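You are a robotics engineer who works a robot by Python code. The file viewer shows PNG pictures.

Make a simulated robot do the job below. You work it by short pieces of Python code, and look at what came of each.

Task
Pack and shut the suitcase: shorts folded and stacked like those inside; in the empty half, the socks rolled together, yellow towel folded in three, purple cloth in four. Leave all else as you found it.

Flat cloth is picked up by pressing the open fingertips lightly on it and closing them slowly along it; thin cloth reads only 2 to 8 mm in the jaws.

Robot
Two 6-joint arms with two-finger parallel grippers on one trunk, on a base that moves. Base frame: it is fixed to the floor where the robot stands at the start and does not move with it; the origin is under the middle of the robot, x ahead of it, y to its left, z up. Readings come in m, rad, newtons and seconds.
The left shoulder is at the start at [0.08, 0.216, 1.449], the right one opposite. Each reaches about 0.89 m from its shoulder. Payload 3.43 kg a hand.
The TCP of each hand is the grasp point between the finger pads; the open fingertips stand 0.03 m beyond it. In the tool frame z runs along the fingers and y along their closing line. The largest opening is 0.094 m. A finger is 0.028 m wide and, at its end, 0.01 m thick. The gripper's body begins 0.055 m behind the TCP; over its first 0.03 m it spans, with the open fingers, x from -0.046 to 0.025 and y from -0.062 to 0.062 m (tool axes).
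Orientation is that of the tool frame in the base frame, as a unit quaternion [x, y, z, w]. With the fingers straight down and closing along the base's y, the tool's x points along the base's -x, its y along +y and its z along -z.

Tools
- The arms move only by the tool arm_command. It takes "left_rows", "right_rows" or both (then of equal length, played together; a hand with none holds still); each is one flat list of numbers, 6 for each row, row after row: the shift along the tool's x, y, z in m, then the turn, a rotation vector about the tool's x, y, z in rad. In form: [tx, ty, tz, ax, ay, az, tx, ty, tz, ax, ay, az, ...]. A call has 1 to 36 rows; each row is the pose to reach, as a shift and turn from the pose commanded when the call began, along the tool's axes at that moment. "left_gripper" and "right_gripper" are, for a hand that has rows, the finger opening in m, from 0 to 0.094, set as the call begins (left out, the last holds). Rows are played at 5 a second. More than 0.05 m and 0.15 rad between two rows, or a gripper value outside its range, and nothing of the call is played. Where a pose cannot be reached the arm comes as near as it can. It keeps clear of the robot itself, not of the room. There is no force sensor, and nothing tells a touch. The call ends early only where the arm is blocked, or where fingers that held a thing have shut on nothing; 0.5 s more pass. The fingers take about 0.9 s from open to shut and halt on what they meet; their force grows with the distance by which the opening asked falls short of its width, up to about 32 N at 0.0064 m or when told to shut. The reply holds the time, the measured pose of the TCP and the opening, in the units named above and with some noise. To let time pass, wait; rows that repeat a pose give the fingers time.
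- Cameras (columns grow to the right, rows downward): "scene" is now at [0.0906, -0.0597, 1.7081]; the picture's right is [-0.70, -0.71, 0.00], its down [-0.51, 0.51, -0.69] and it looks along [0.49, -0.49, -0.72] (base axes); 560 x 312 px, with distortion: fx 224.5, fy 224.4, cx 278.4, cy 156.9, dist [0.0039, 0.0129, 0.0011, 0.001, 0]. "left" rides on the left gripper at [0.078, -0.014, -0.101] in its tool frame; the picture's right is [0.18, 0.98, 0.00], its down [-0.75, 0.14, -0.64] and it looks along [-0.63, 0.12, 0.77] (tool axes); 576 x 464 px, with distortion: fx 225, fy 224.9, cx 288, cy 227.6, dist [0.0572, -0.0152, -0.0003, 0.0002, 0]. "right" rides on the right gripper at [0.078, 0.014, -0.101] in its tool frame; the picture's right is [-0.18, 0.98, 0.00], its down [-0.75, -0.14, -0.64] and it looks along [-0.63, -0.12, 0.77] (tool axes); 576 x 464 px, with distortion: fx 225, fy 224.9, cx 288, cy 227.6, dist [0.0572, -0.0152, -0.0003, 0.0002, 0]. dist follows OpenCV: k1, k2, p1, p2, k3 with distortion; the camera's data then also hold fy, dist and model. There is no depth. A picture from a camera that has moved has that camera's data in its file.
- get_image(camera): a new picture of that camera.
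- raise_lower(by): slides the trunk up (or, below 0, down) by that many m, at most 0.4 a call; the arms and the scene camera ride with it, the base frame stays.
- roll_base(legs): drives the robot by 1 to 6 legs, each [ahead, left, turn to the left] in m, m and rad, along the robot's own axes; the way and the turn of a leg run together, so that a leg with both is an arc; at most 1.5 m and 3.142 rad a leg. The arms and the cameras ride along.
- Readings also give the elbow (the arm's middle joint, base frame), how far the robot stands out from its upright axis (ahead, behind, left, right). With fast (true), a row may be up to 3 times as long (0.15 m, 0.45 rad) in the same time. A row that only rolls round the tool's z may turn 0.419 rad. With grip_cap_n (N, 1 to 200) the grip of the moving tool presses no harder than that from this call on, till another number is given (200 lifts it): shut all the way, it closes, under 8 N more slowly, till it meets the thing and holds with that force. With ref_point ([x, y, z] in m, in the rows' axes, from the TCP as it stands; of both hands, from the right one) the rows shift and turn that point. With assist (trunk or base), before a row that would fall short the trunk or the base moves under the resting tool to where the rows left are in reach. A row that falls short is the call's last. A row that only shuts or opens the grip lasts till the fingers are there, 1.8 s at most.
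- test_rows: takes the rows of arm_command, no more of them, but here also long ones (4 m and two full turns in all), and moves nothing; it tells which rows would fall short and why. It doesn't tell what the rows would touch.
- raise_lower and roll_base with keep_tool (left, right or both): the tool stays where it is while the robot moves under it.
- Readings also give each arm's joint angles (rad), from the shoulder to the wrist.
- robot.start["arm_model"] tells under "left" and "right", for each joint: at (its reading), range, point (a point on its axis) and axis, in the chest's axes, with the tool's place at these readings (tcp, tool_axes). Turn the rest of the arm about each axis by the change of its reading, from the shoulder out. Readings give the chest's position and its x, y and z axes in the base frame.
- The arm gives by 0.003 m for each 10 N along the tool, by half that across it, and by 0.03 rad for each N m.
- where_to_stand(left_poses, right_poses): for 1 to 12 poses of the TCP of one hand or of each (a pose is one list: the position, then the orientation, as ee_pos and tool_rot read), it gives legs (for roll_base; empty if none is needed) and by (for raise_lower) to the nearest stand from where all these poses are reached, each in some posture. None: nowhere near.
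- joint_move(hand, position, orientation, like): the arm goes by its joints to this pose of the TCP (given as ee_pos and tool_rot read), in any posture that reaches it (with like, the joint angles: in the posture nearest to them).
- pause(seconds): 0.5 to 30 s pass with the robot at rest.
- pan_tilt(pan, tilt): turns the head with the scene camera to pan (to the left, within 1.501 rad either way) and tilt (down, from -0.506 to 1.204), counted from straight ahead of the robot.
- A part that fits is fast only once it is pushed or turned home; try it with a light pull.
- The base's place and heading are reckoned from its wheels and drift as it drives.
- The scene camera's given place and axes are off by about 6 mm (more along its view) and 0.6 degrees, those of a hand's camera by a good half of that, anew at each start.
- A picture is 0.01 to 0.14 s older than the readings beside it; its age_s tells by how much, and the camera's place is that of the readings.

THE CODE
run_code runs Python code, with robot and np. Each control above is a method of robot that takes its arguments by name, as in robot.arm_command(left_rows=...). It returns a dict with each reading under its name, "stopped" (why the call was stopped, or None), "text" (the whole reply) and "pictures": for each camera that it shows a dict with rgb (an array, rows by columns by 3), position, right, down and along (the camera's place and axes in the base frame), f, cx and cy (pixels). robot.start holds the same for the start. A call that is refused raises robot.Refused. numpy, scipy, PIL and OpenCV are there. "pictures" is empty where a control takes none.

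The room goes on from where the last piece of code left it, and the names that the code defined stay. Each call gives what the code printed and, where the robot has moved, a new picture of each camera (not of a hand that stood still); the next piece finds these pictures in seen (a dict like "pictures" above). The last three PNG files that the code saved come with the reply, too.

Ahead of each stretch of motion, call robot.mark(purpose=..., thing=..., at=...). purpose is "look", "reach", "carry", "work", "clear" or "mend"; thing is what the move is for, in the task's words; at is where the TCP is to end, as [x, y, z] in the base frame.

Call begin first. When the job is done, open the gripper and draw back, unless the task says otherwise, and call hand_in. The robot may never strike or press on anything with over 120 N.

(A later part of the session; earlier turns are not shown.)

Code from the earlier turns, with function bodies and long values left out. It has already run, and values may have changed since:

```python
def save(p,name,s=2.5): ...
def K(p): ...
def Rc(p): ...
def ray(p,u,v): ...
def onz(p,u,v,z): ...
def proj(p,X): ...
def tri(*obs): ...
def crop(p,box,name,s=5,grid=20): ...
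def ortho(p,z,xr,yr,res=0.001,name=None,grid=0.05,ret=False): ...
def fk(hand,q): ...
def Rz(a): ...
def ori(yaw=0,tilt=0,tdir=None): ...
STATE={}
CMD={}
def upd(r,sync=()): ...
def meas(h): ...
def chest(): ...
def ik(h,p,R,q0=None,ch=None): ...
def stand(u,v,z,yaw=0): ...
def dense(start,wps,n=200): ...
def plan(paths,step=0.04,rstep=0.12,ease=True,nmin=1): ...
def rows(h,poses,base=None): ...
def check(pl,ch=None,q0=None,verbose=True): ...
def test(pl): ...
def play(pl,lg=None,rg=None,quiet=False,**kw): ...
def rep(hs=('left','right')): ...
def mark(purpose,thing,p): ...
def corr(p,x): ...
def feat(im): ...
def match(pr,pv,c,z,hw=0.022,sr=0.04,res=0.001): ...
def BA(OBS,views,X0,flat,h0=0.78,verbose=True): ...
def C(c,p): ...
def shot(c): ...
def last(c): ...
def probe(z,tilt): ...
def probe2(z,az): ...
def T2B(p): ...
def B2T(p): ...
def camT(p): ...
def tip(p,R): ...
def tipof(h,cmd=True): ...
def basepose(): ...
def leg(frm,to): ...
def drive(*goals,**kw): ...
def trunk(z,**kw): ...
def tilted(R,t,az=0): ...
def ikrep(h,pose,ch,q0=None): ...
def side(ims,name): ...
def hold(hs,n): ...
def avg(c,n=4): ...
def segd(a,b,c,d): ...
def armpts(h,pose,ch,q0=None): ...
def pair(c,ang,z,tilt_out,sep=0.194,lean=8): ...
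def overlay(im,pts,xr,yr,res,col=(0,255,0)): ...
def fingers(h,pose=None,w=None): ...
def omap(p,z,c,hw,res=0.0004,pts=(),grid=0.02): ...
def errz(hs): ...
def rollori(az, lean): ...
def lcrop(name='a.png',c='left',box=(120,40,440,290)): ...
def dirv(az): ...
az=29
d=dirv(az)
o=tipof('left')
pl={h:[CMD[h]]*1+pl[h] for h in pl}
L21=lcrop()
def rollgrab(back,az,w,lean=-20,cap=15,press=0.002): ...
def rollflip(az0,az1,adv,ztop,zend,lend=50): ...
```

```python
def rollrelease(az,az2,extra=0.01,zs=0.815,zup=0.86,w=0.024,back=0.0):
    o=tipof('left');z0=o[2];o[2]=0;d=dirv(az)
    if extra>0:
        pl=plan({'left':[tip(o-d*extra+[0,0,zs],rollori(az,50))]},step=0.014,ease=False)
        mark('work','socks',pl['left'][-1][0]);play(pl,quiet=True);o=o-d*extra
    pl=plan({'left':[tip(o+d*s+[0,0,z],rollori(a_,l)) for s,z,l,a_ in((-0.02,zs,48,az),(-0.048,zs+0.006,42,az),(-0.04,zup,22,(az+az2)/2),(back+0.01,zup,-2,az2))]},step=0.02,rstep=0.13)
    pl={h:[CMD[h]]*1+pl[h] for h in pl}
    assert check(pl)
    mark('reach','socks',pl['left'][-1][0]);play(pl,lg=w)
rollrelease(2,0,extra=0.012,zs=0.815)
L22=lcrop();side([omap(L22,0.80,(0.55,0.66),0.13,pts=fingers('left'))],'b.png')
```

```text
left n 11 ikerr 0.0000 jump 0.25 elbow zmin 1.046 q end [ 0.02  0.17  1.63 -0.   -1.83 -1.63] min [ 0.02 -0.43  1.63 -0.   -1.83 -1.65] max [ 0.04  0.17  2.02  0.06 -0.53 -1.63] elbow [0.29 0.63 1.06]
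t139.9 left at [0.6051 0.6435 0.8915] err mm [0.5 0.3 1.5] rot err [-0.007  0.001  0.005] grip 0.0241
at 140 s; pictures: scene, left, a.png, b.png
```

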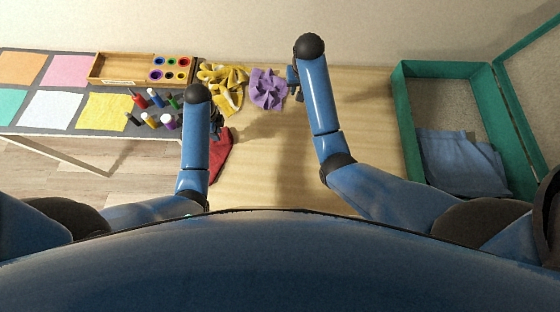

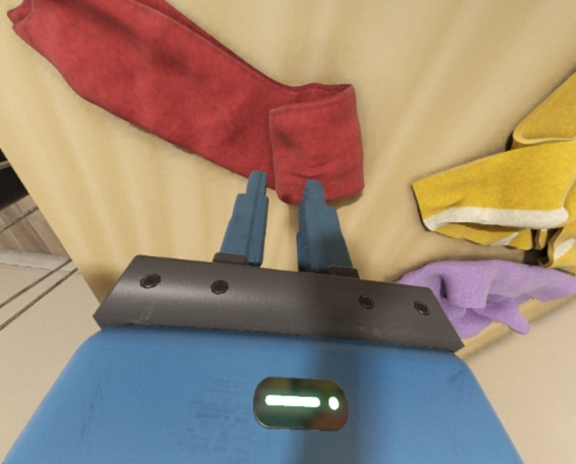

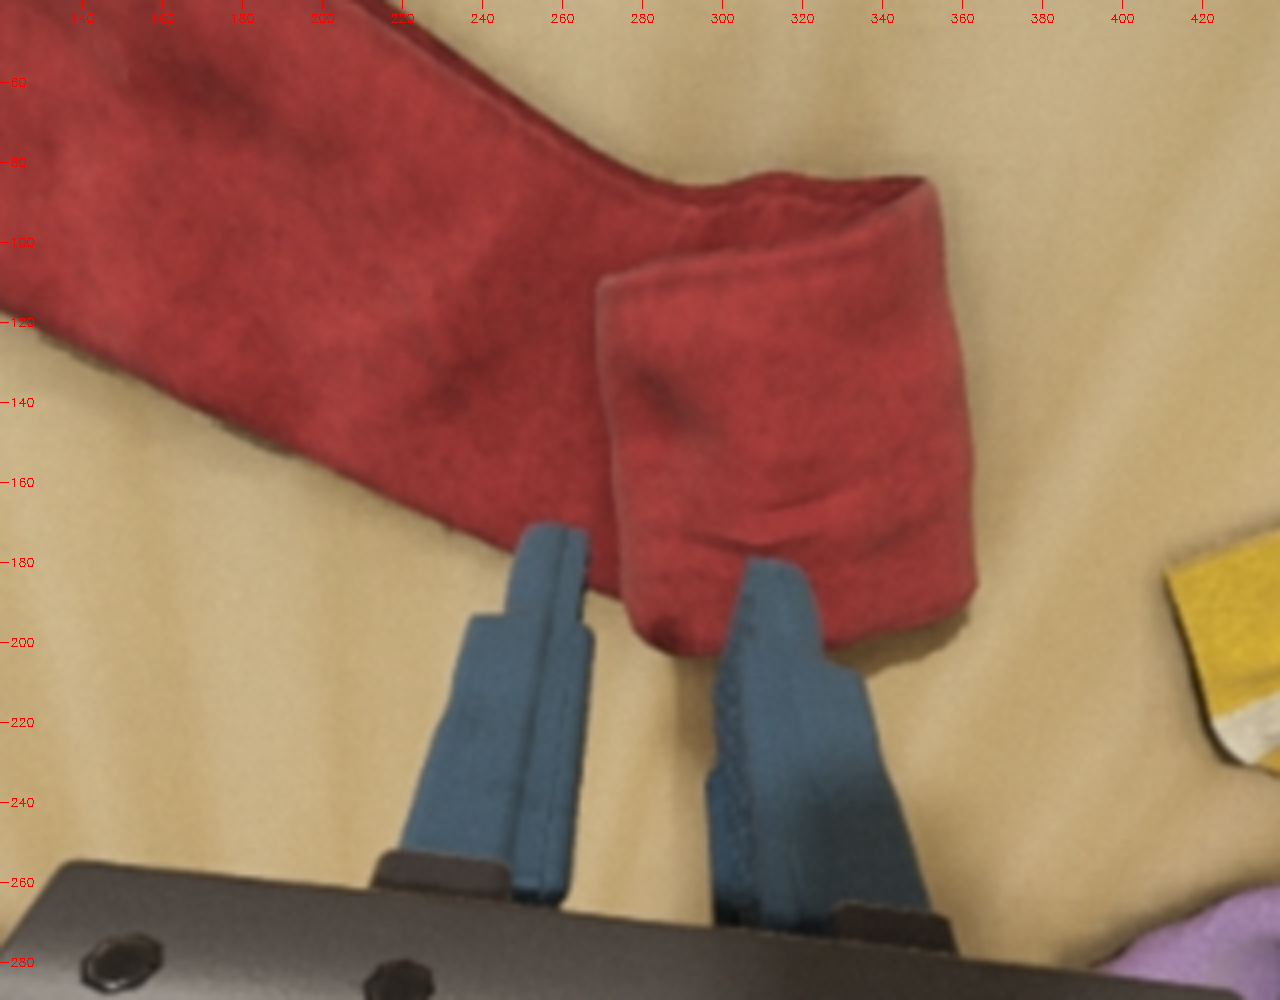

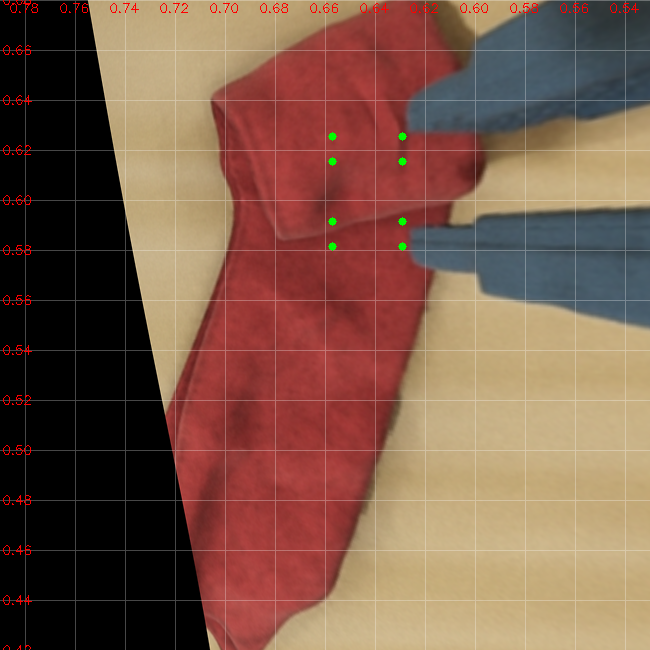

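```python
def rollflip2(az0,az1,end,ztop,zend,lend=50):
    o=tipof('left');o[2]=0;e=np.array([end[0],end[1],0])
    pl=plan({'left':[tip(o+(e-o)*f+[0,0,z],rollori(az0+(az1-az0)*g,l)) for f,z,l,g in((0.08,ztop-0.02,0,0.1),(0.35,ztop,22,0.5),(0.75,(ztop+zend)/2+0.002,42,0.85),(1,zend,lend,1))]},step=0.016,rstep=0.12)
    assert check(pl)
    mark('work','socks',pl['left'][-1][0]);play(pl)
rollgrab((0.664,0.660),20,0.058,lean=-16,cap=12)
lcrop('c.png')
if STATE['left_grip_width']>0.005:
    rollflip2(20,-14,(0.568,0.658),0.84,0.82)
lcrop();
```

```text
left n 8 ikerr 0.0000 jump 0.16 elbow zmin 1.063 q end [ 0.07  0.48  0.92  0.07 -1.67 -1.33] min [ 0.02  0.21  0.92  0.   -1.85 -1.6 ] max [ 0.07  0.49  1.58  0.07 -1.67 -1.33] elbow [0.4  0.64 1.11]
t141.8 left at [0.6502 0.655  0.8201] err mm [0.8 0.3 1.5] rot err [ 0.001  0.002 -0.001] grip 0.0581
t146.6 left at [0.6497 0.6549 0.8208] err mm [0.3 0.3 2.2] rot err [-0.002  0.004 -0.001] grip 0.0116
left n 13 ikerr 0.0000 jump 0.23 elbow zmin 1.046 q end [ 0.36 -0.37  1.78  0.71 -0.78 -2.56] min [ 0.03 -0.37  1.05 -0.01 -1.69 -2.56] max [ 0.36  0.42  1.86  0.71 -0.78 -1.33] elbow [0.11 0.58 1.06]
t149.8 left at [0.5456 0.6638 0.8406] err mm [-0.1  0.2  1.3] rot err [-0.006 -0.     0.007] grip 0.0087
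at 151 s; pictures: scene, left, b.png, c.png, a.png
```

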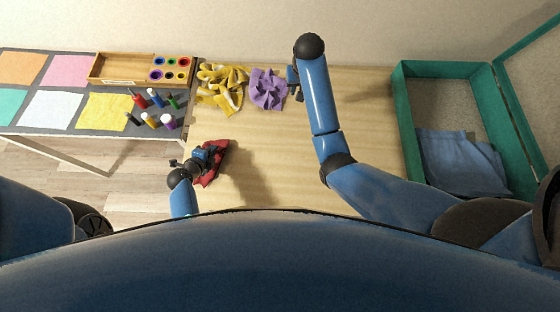

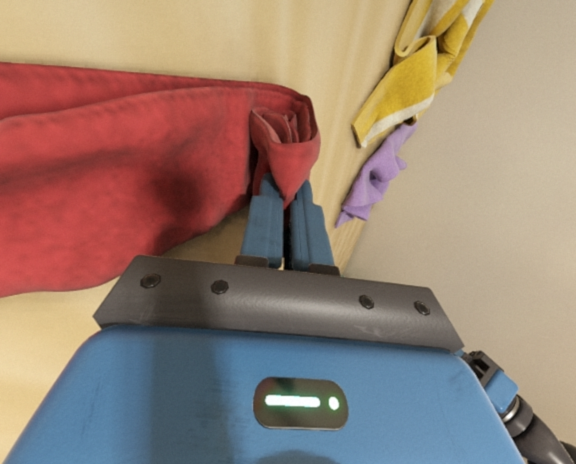

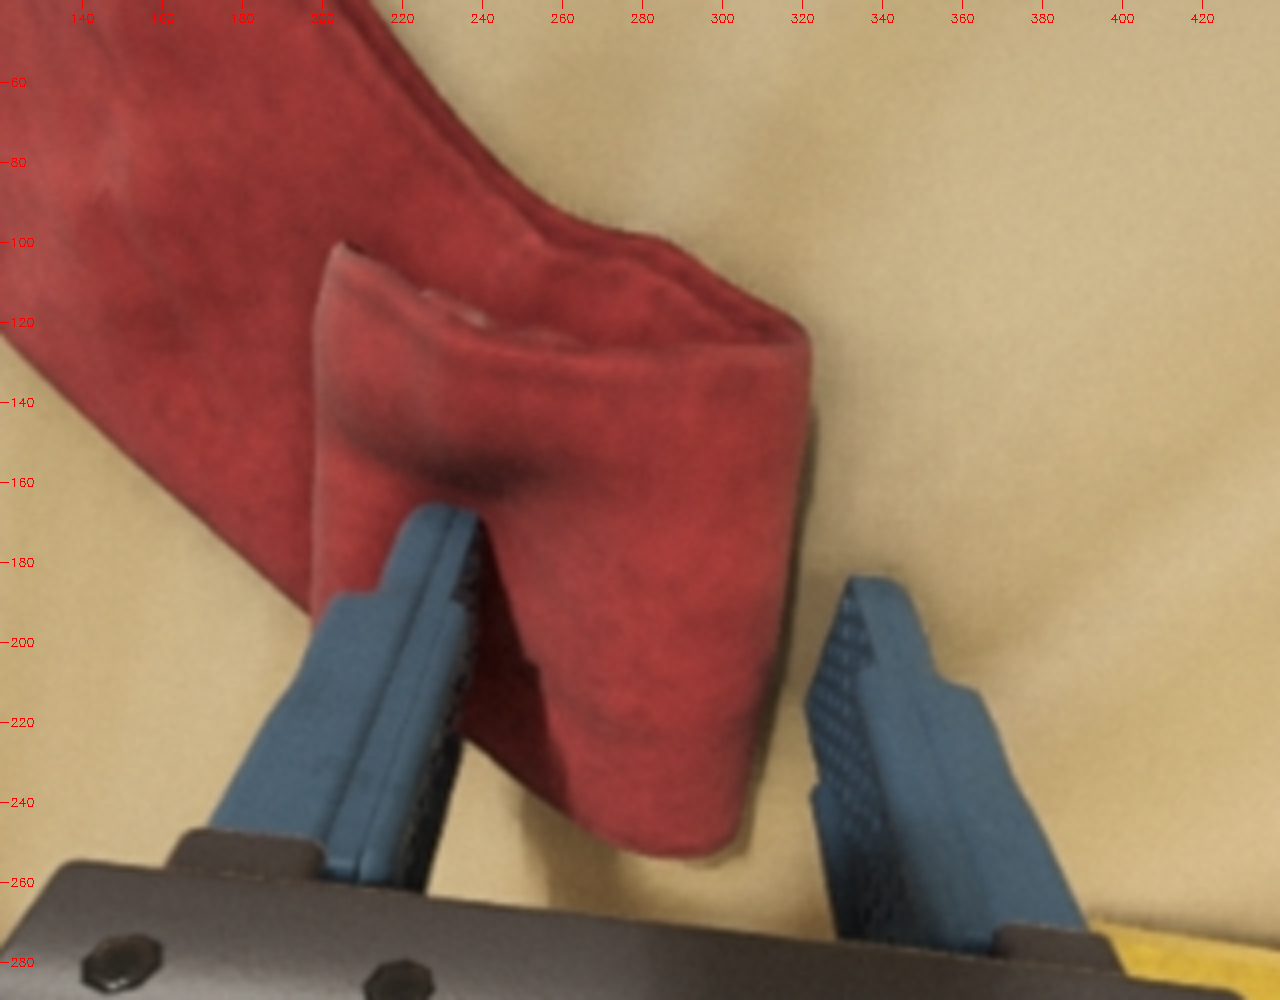

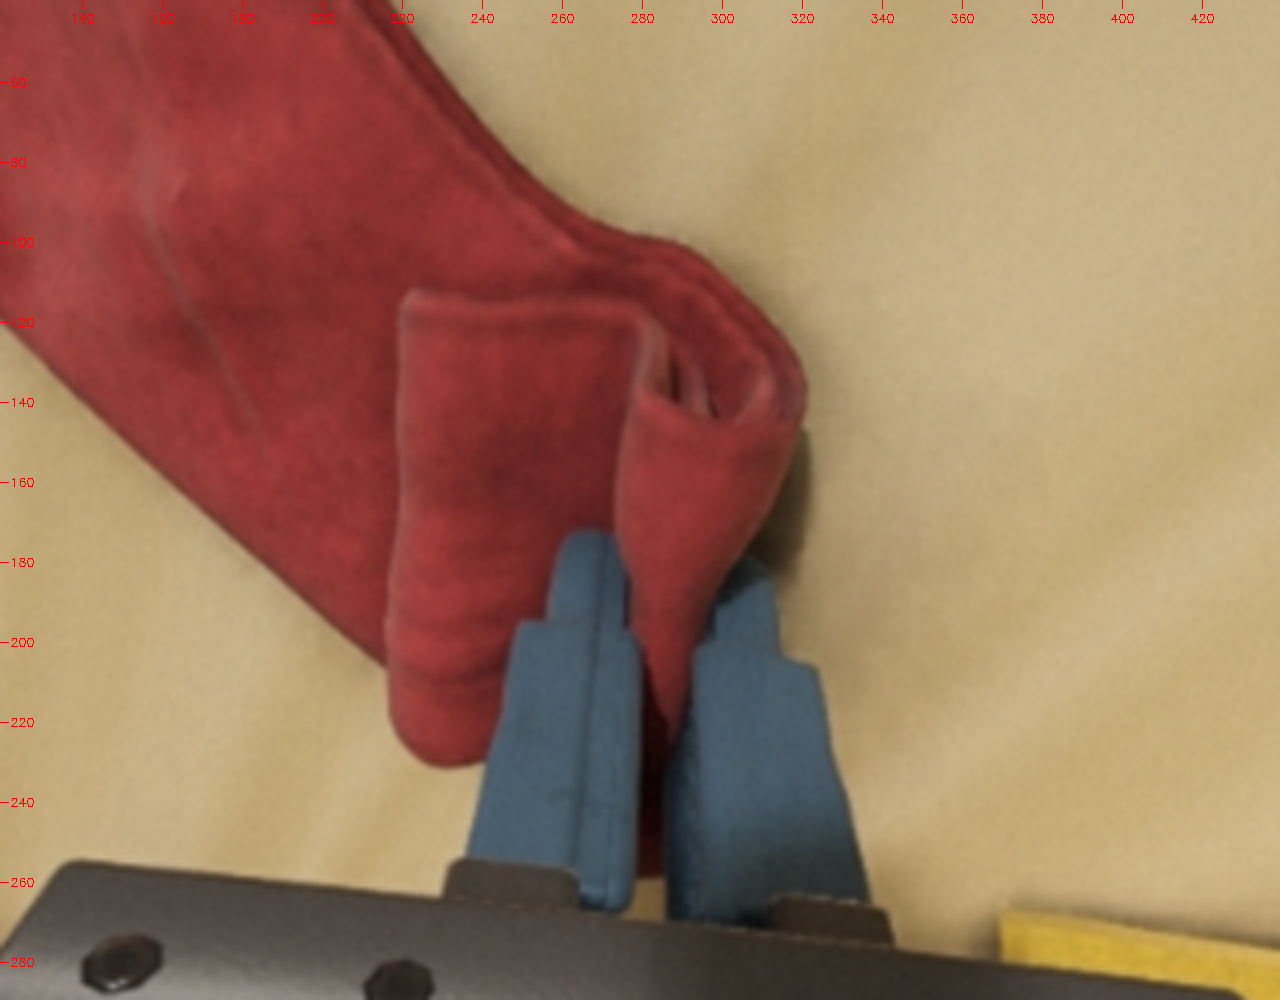

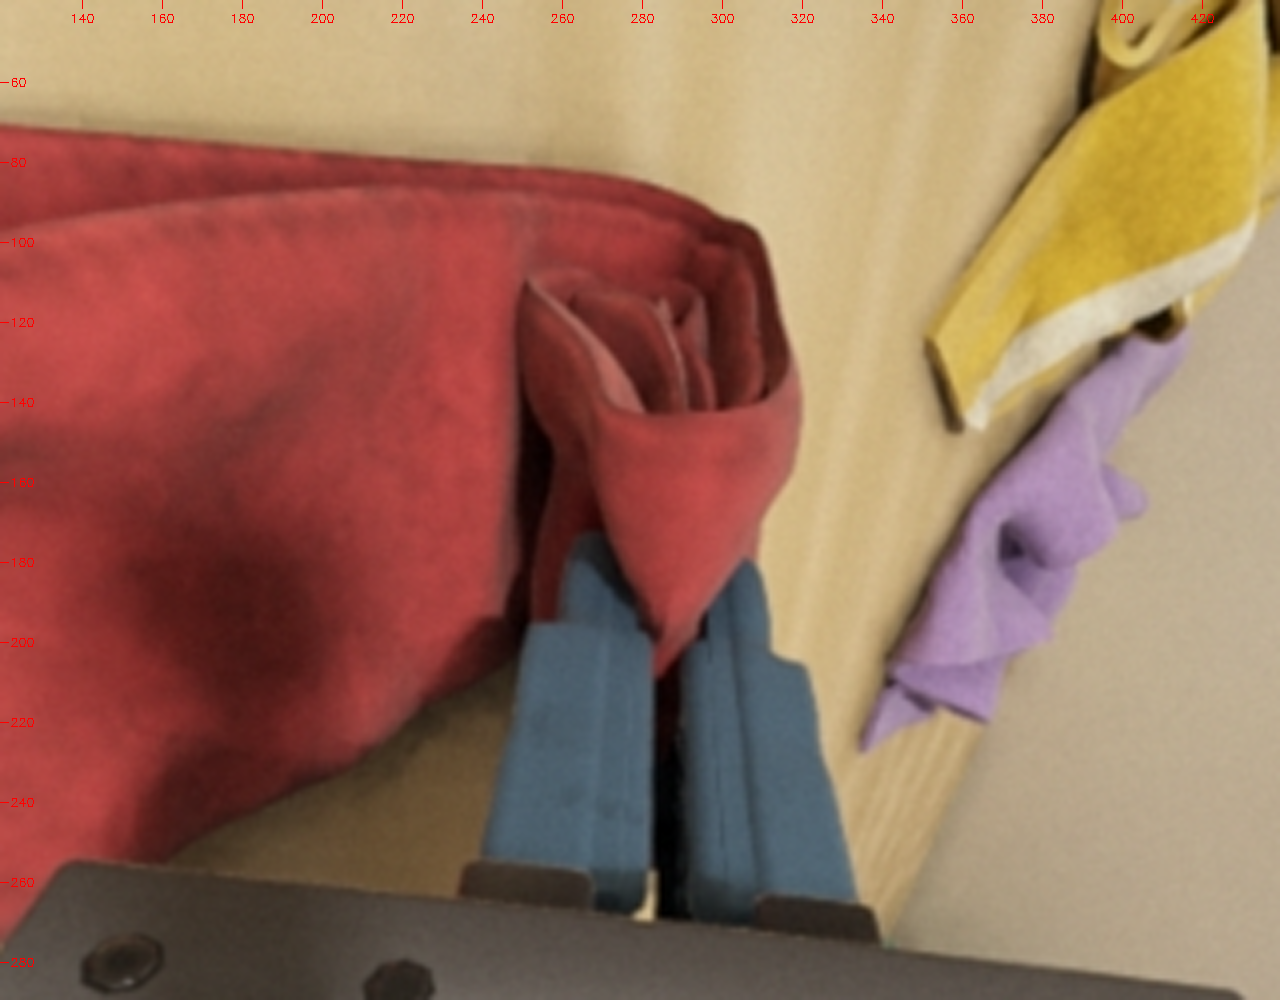

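```python
rollrelease(-16,-16,extra=0.008,zs=0.816,zup=0.862,w=0.026,back=0.0)
L23=lcrop();side([omap(L23,0.80,(0.51,0.67),0.14,pts=fingers('left'))],'b.png')
```

```text
left n 11 ikerr 0.0000 jump 0.19 elbow zmin 1.046 q end [ 0.05  0.08  1.75 -0.01 -1.86 -1.95] min [ 0.05 -0.43  1.75 -0.01 -1.86 -2.66] max [ 0.48  0.08  2.06  0.76 -0.83 -1.95] elbow [0.26 0.63 1.05]
t154.1 left at [0.5317 0.6679 0.8365] err mm [-39.2  10.8 -55.5] rot err [-0.249 -0.86  -0.002] grip 0.0257
at 154 s; pictures: scene, left, a.png, b.png
```

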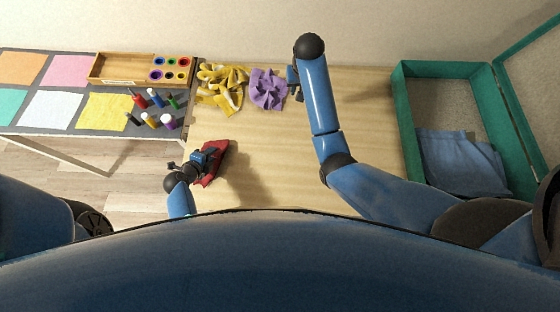

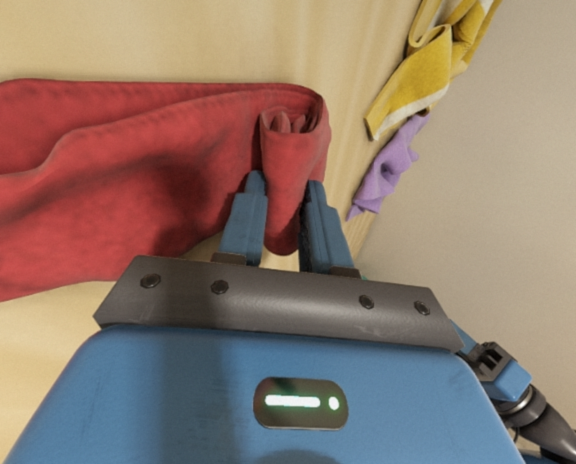

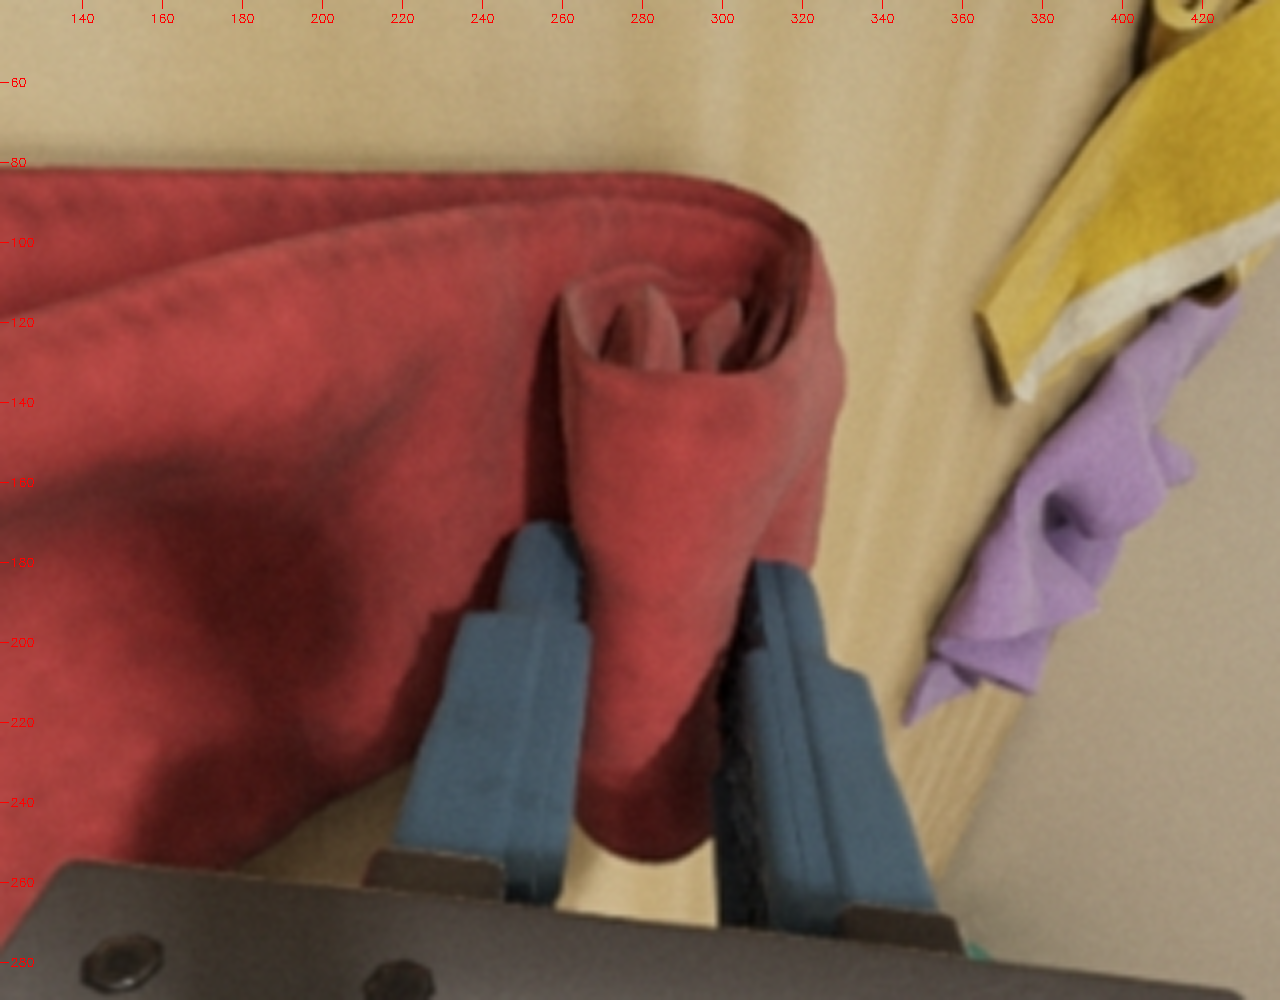

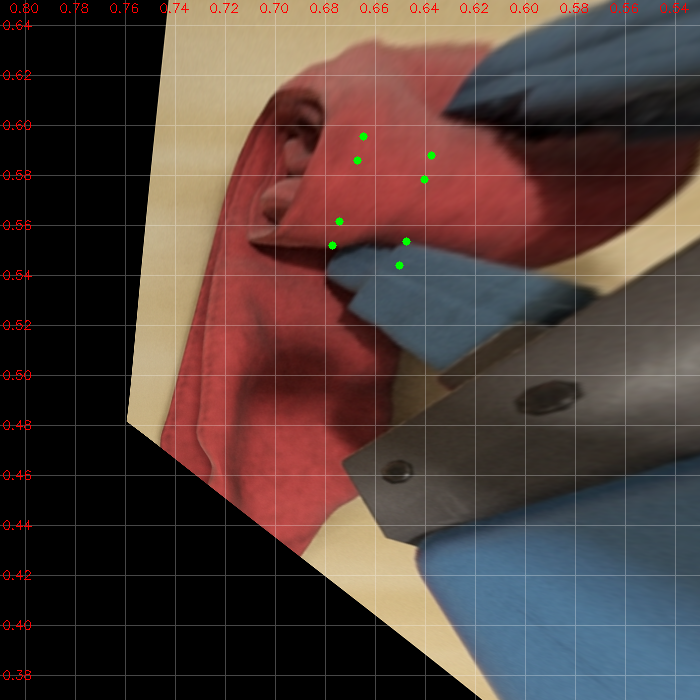

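```python
upd(robot.get_image(camera='left'),('left','right'))
print(STATE['left_joint angles'],STATE['left_elbow'],tipof('left'))
o=tipof('left');o[2]=0;d=dirv(-16)
pl=plan({'left':[tip(o+d*s+[0,0,z],rollori(-16,l)) for s,z,l in((-0.02,0.816,48),(-0.048,0.822,42),(-0.04,0.862,22),(0.01,0.862,-2))]},step=0.02,rstep=0.13)
test(pl)
_play=play
def play(pl,lg=None,rg=None,quiet=False,**kw):
    r=_play(pl,lg=lg,rg=rg,quiet=quiet,**kw)
    for h in pl:
        if np.linalg.norm(meas(h)[0]-CMD[h][0])>0.012 or 'short' in r['text']:
            print(r['text']);upd(r,tuple(pl));raise RuntimeError('fell short')
    return r
_check=check
def check(pl,**kw):
    ok=_check(pl,**kw)
    t=robot.test_rows(**{h+'_rows':rows(h,ps[:36]) for h,ps in pl.items()})['text']
    if 'every row' not in t: print(t);return False
    return True
```

```text
[0.421, -0.382, 0.0, 1.785, 0.75, -0.85, -2.658] [0.029, 0.584, 1.06] [0.5536 0.6616 0.8169]
left hand would fall short: row 1, 2, 3, 4 (row 1: the arm would meet the robot's body; short by 0.011 m and 0.017 rad; another posture of the arm reaches the last pose; with assist the robot looks for a place from which the rows are in reach)
at 154 s; pictures: scene
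```

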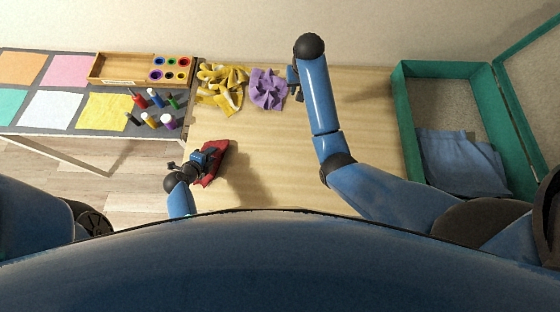

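```python
mark('work','socks',CMD['left'][0])
drive((0.05,0.51,0),keep_tool='left');print(tipof('left'),tipof('right'))
o=tipof('left');o[2]=0
pl=plan({'left':[tip(o+d*s+[0,0,z],rollori(-16,l)) for s,z,l in((-0.02,0.817,48),(-0.048,0.823,42),(-0.04,0.862,22),(0.01,0.862,-2))]},step=0.02,rstep=0.13)
assert check(pl)
mark('reach','socks',pl['left'][-1][0]);play(pl)
L23=lcrop();side([omap(L23,0.80,(0.51,0.67),0.14,pts=fingers('left'))],'b.png')
```

```text
base [0.054 0.509] 0.1 stopped None
[0.5539 0.6586 0.8169] [0.6564 0.4315 0.984 ]
left n 10 ikerr 0.0000 jump 0.23 elbow zmin 1.046 q end [-0.17  0.25  1.53 -0.   -1.81 -1.69] min [-0.17 -0.35  1.53 -0.   -1.81 -1.95] max [-0.05  0.25  1.96  0.28 -0.62 -1.69] elbow [0.26 0.7  1.07]
t161.0 left at [0.5648 0.6552 0.8923] err mm [ 0.3 -0.4  0.3] rot err [ 0.002  0.003 -0.003] grip 0.0257
at 161 s; pictures: scene, right, left, a.png, b.png
```

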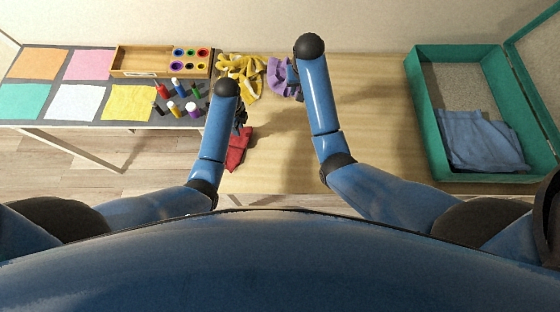

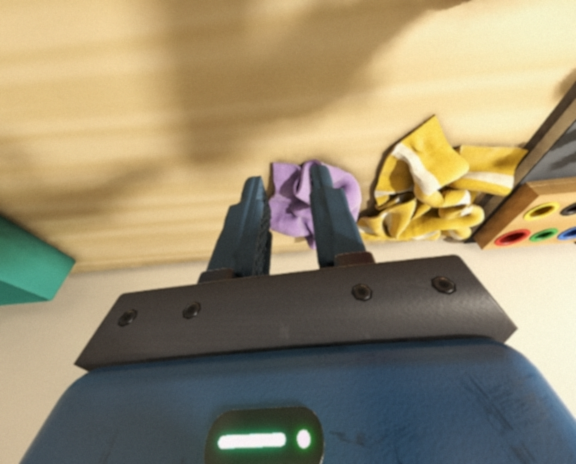

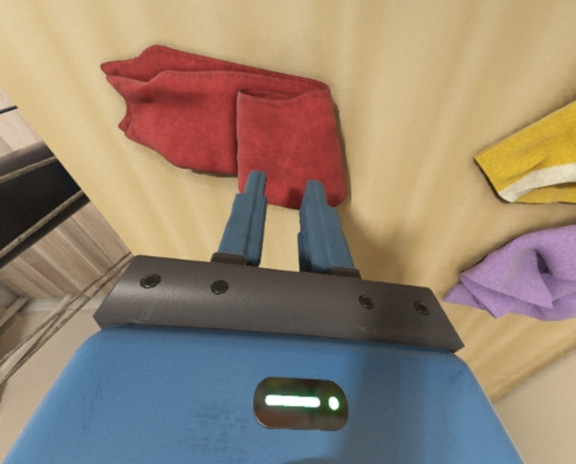

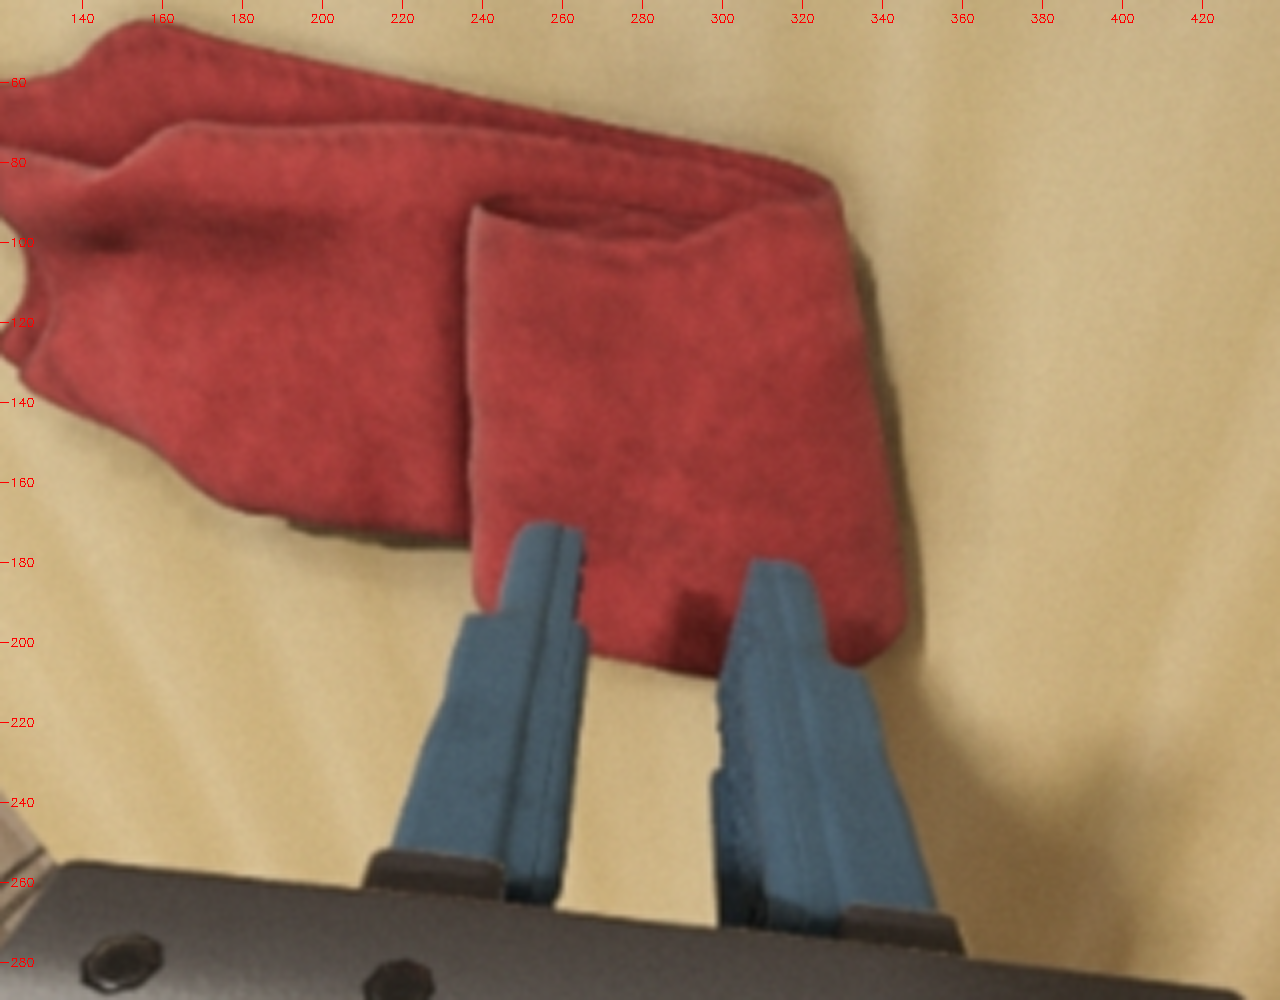

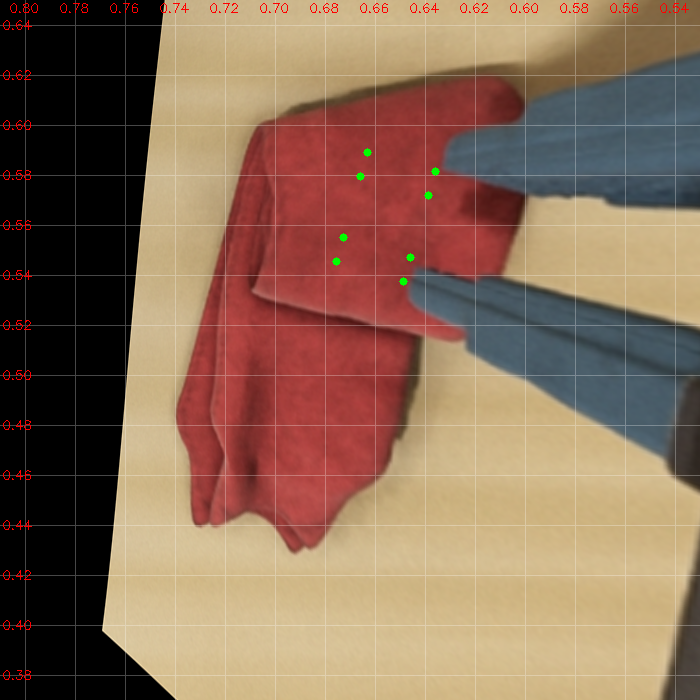

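```python
rollgrab((0.608,0.662),-4,0.058,lean=-15,cap=10)
lcrop('c.png')
if STATE['left_grip_width']>0.005:
    rollflip2(-4,-15,(0.516,0.678),0.84,0.822)
lcrop();
```

```text
left n 7 ikerr 0.0000 jump 0.19 elbow zmin 1.073 q end [-0.13  0.51  0.87  0.01 -1.64 -1.51] min [-0.16  0.29  0.87 -0.   -1.82 -1.66] max [-0.13  0.52  1.46  0.01 -1.64 -1.51] elbow [0.34 0.7  1.11]
t162.8 left at [0.5926 0.6633 0.8194] err mm [0.8 0.1 1.3] rot err [-0.001 -0.003 -0.004] grip 0.0576
t166.3 left at [0.5915 0.6628 0.82  ] err mm [-0.3 -0.3  1.9] rot err [ 0.004  0.003 -0.002] grip 0.0211
left n 12 ikerr 0.0000 jump 0.21 elbow zmin 1.046 q end [-0.01 -0.38  1.79  0.36 -0.59 -2.05] min [-0.14 -0.38  1.   -0.   -1.67 -2.05] max [-0.01  0.45  1.84  0.36 -0.59 -1.52] elbow [0.03 0.73 1.06]
t171.3 left at [0.4941 0.6847 0.8411] err mm [ 0.3  0.8 -0.2] rot err [0.002 0.005 0.007] grip 0.0155
at 171 s; pictures: scene, left, b.png, c.png, a.png
```

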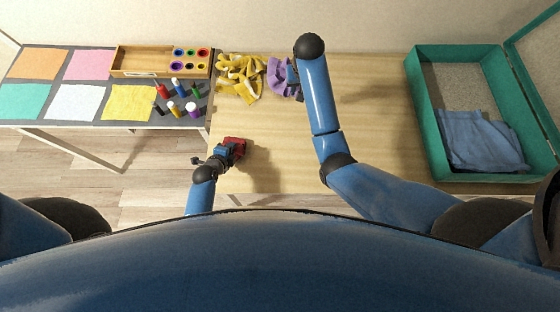

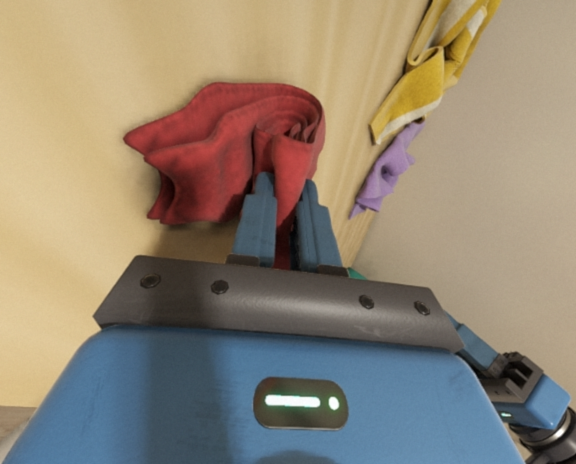

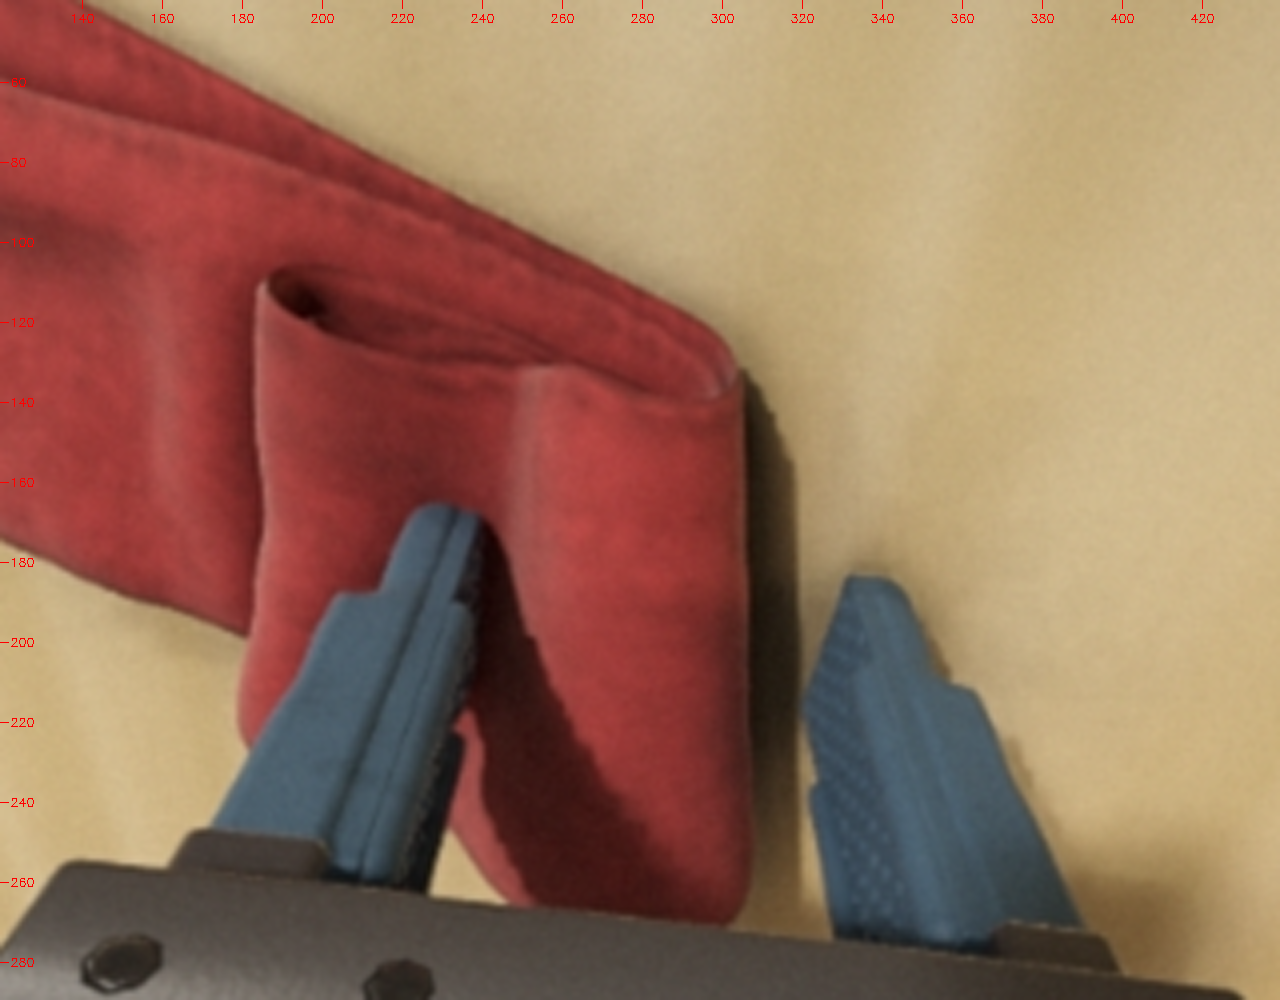

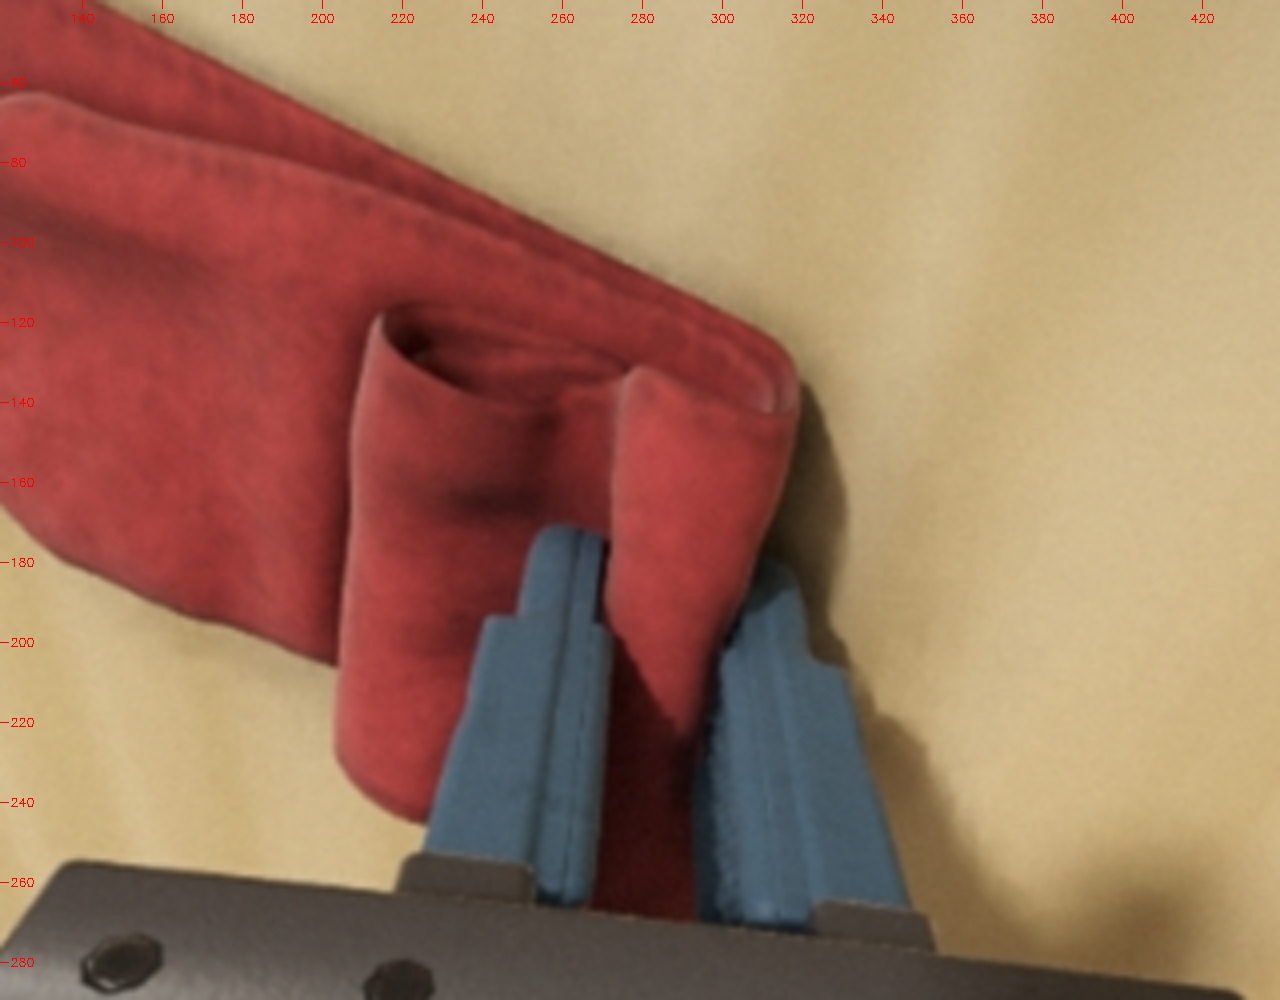

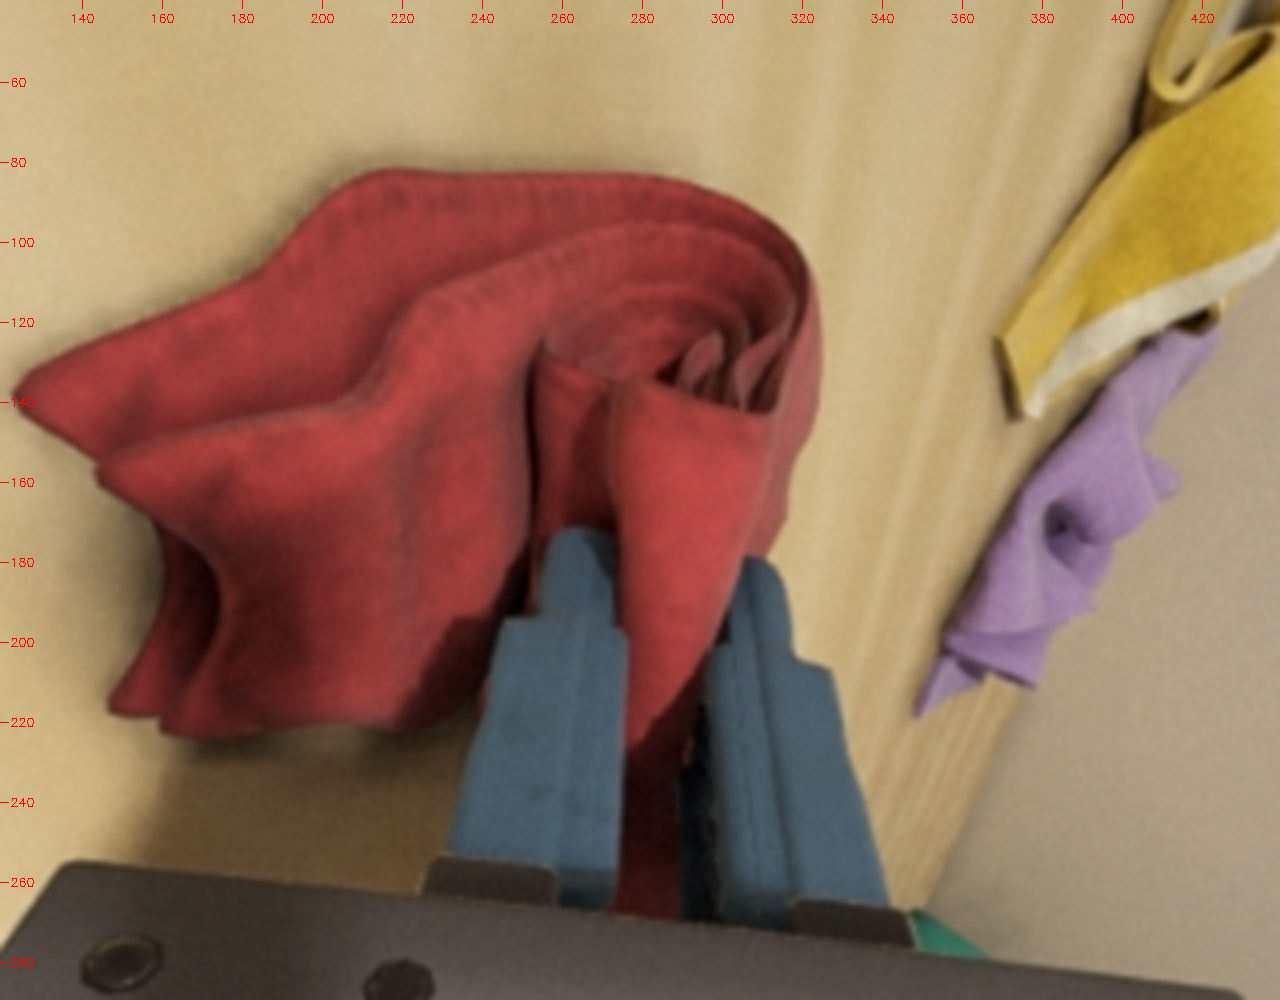

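```python
rollrelease(-15,-15,extra=0.008,zs=0.819,zup=0.868,w=0.034,back=0.0)
L24=lcrop();side([omap(L24,0.81,(0.51,0.68),0.12,pts=fingers('left'))],'b.png')
```

```text
left n 12 ikerr 0.0000 jump 0.20 elbow zmin 1.046 q end [-0.13  0.12  1.72 -0.01 -1.87 -1.71] min [-0.13 -0.48  1.72 -0.01 -1.87 -2.08] max [ 0.04  0.12  2.09  0.38 -0.58 -1.71] elbow [0.21 0.72 1.05]
t180.5 left at [0.5189 0.6778 0.8983] err mm [0.  0.6 0.3] rot err [0.002 0.005 0.001] grip 0.0343
at 181 s; pictures: scene, left, a.png, b.png
```

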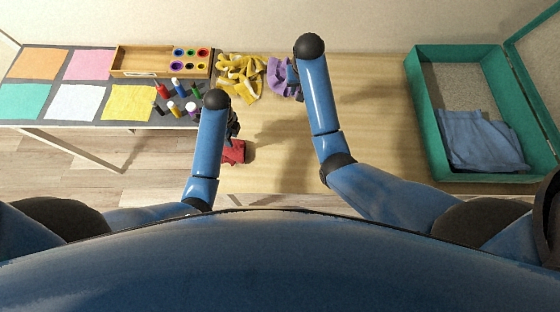

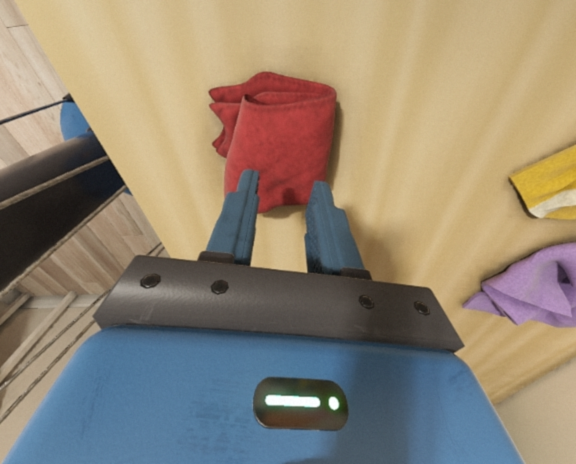

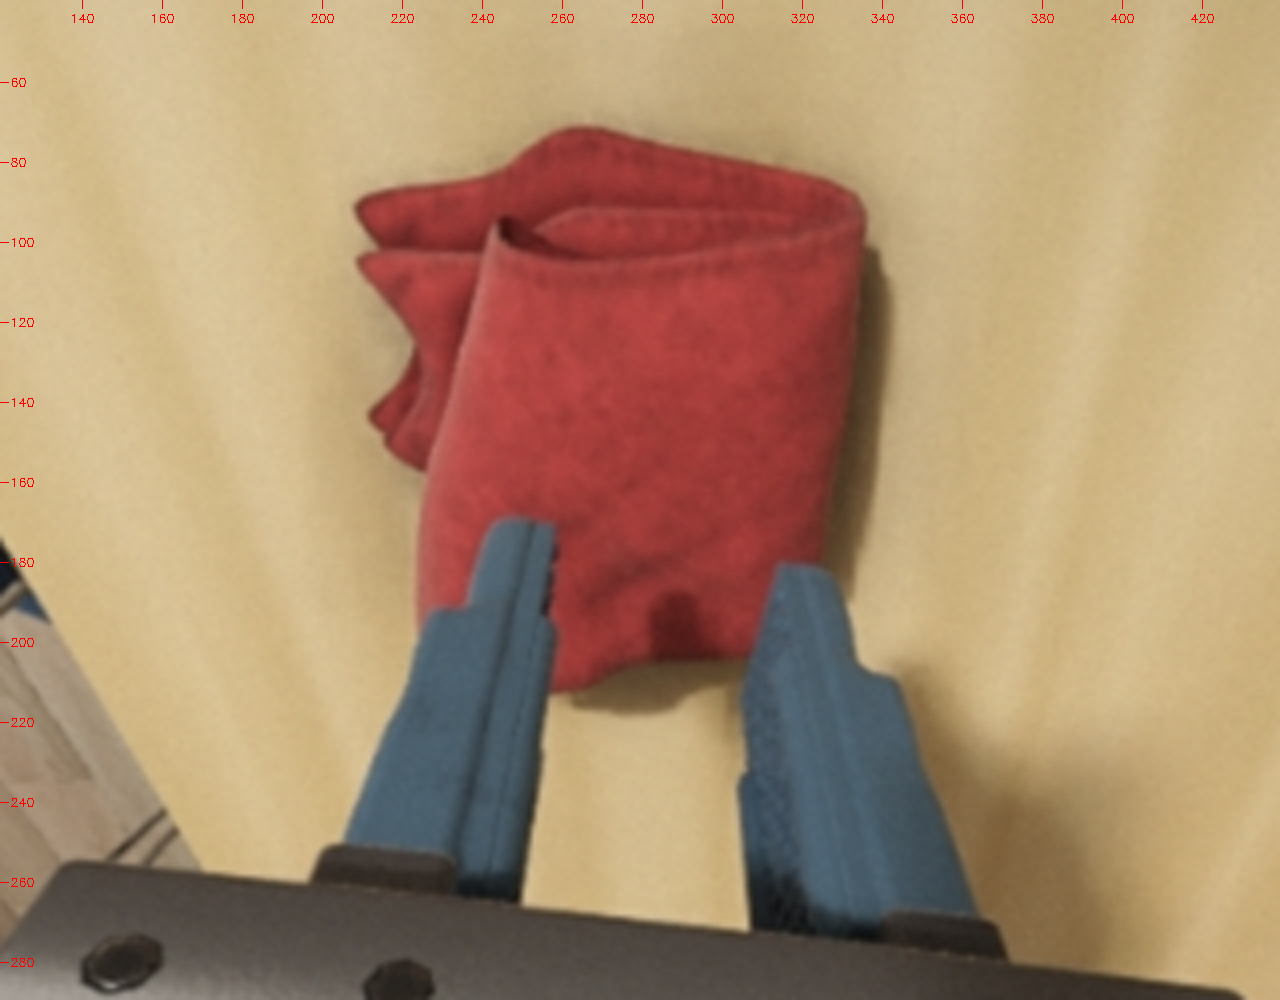

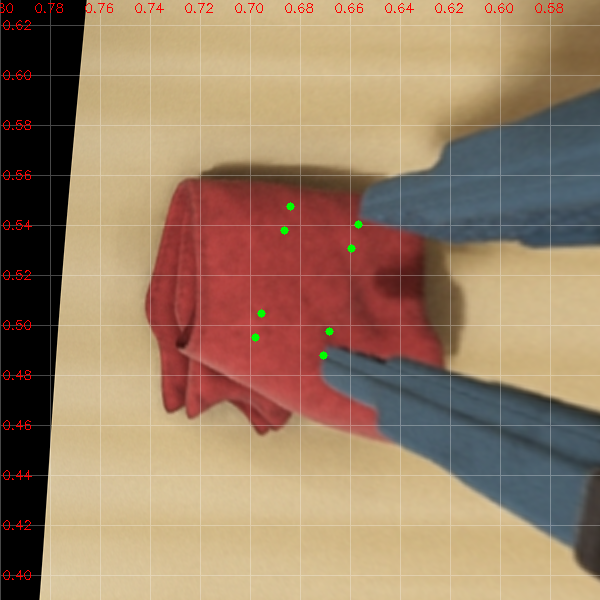

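```python
R=rollori(-11,-2)
pl=plan({'left':[tip((0.516,0.682,0.83),R),tip((0.516,0.682,0.7835),R)]},step=0.02)
pl={'left':[CMD['left']]+pl['left']}
assert check(pl)
mark('reach','socks',pl['left'][-1][0]);play(pl,lg=0.094)
lcrop('b.png')
play(hold(('left',),1),lg=0.03,grip_cap_n=10)
lcrop('a.png');
```

```text
left n 7 ikerr 0.0000 jump 0.06 elbow zmin 1.053 q end [-0.12  0.1   1.47 -0.   -1.61 -1.65] min [-0.13  0.1   1.47 -0.01 -1.87 -1.71] max [-0.12  0.12  1.72 -0.   -1.61 -1.65] elbow [0.21 0.72 1.05]
t183.1 left at [0.5173 0.6824 0.8137] err mm [0.3 0.6 0.2] rot err [ 0.001  0.003 -0.004] grip 0.0938
t190.2 left at [0.5176 0.6822 0.8138] err mm [0.6 0.4 0.3] rot err [-0.001  0.002 -0.004] grip 0.0326
at 191 s; pictures: scene, left, b.png, a.png
```

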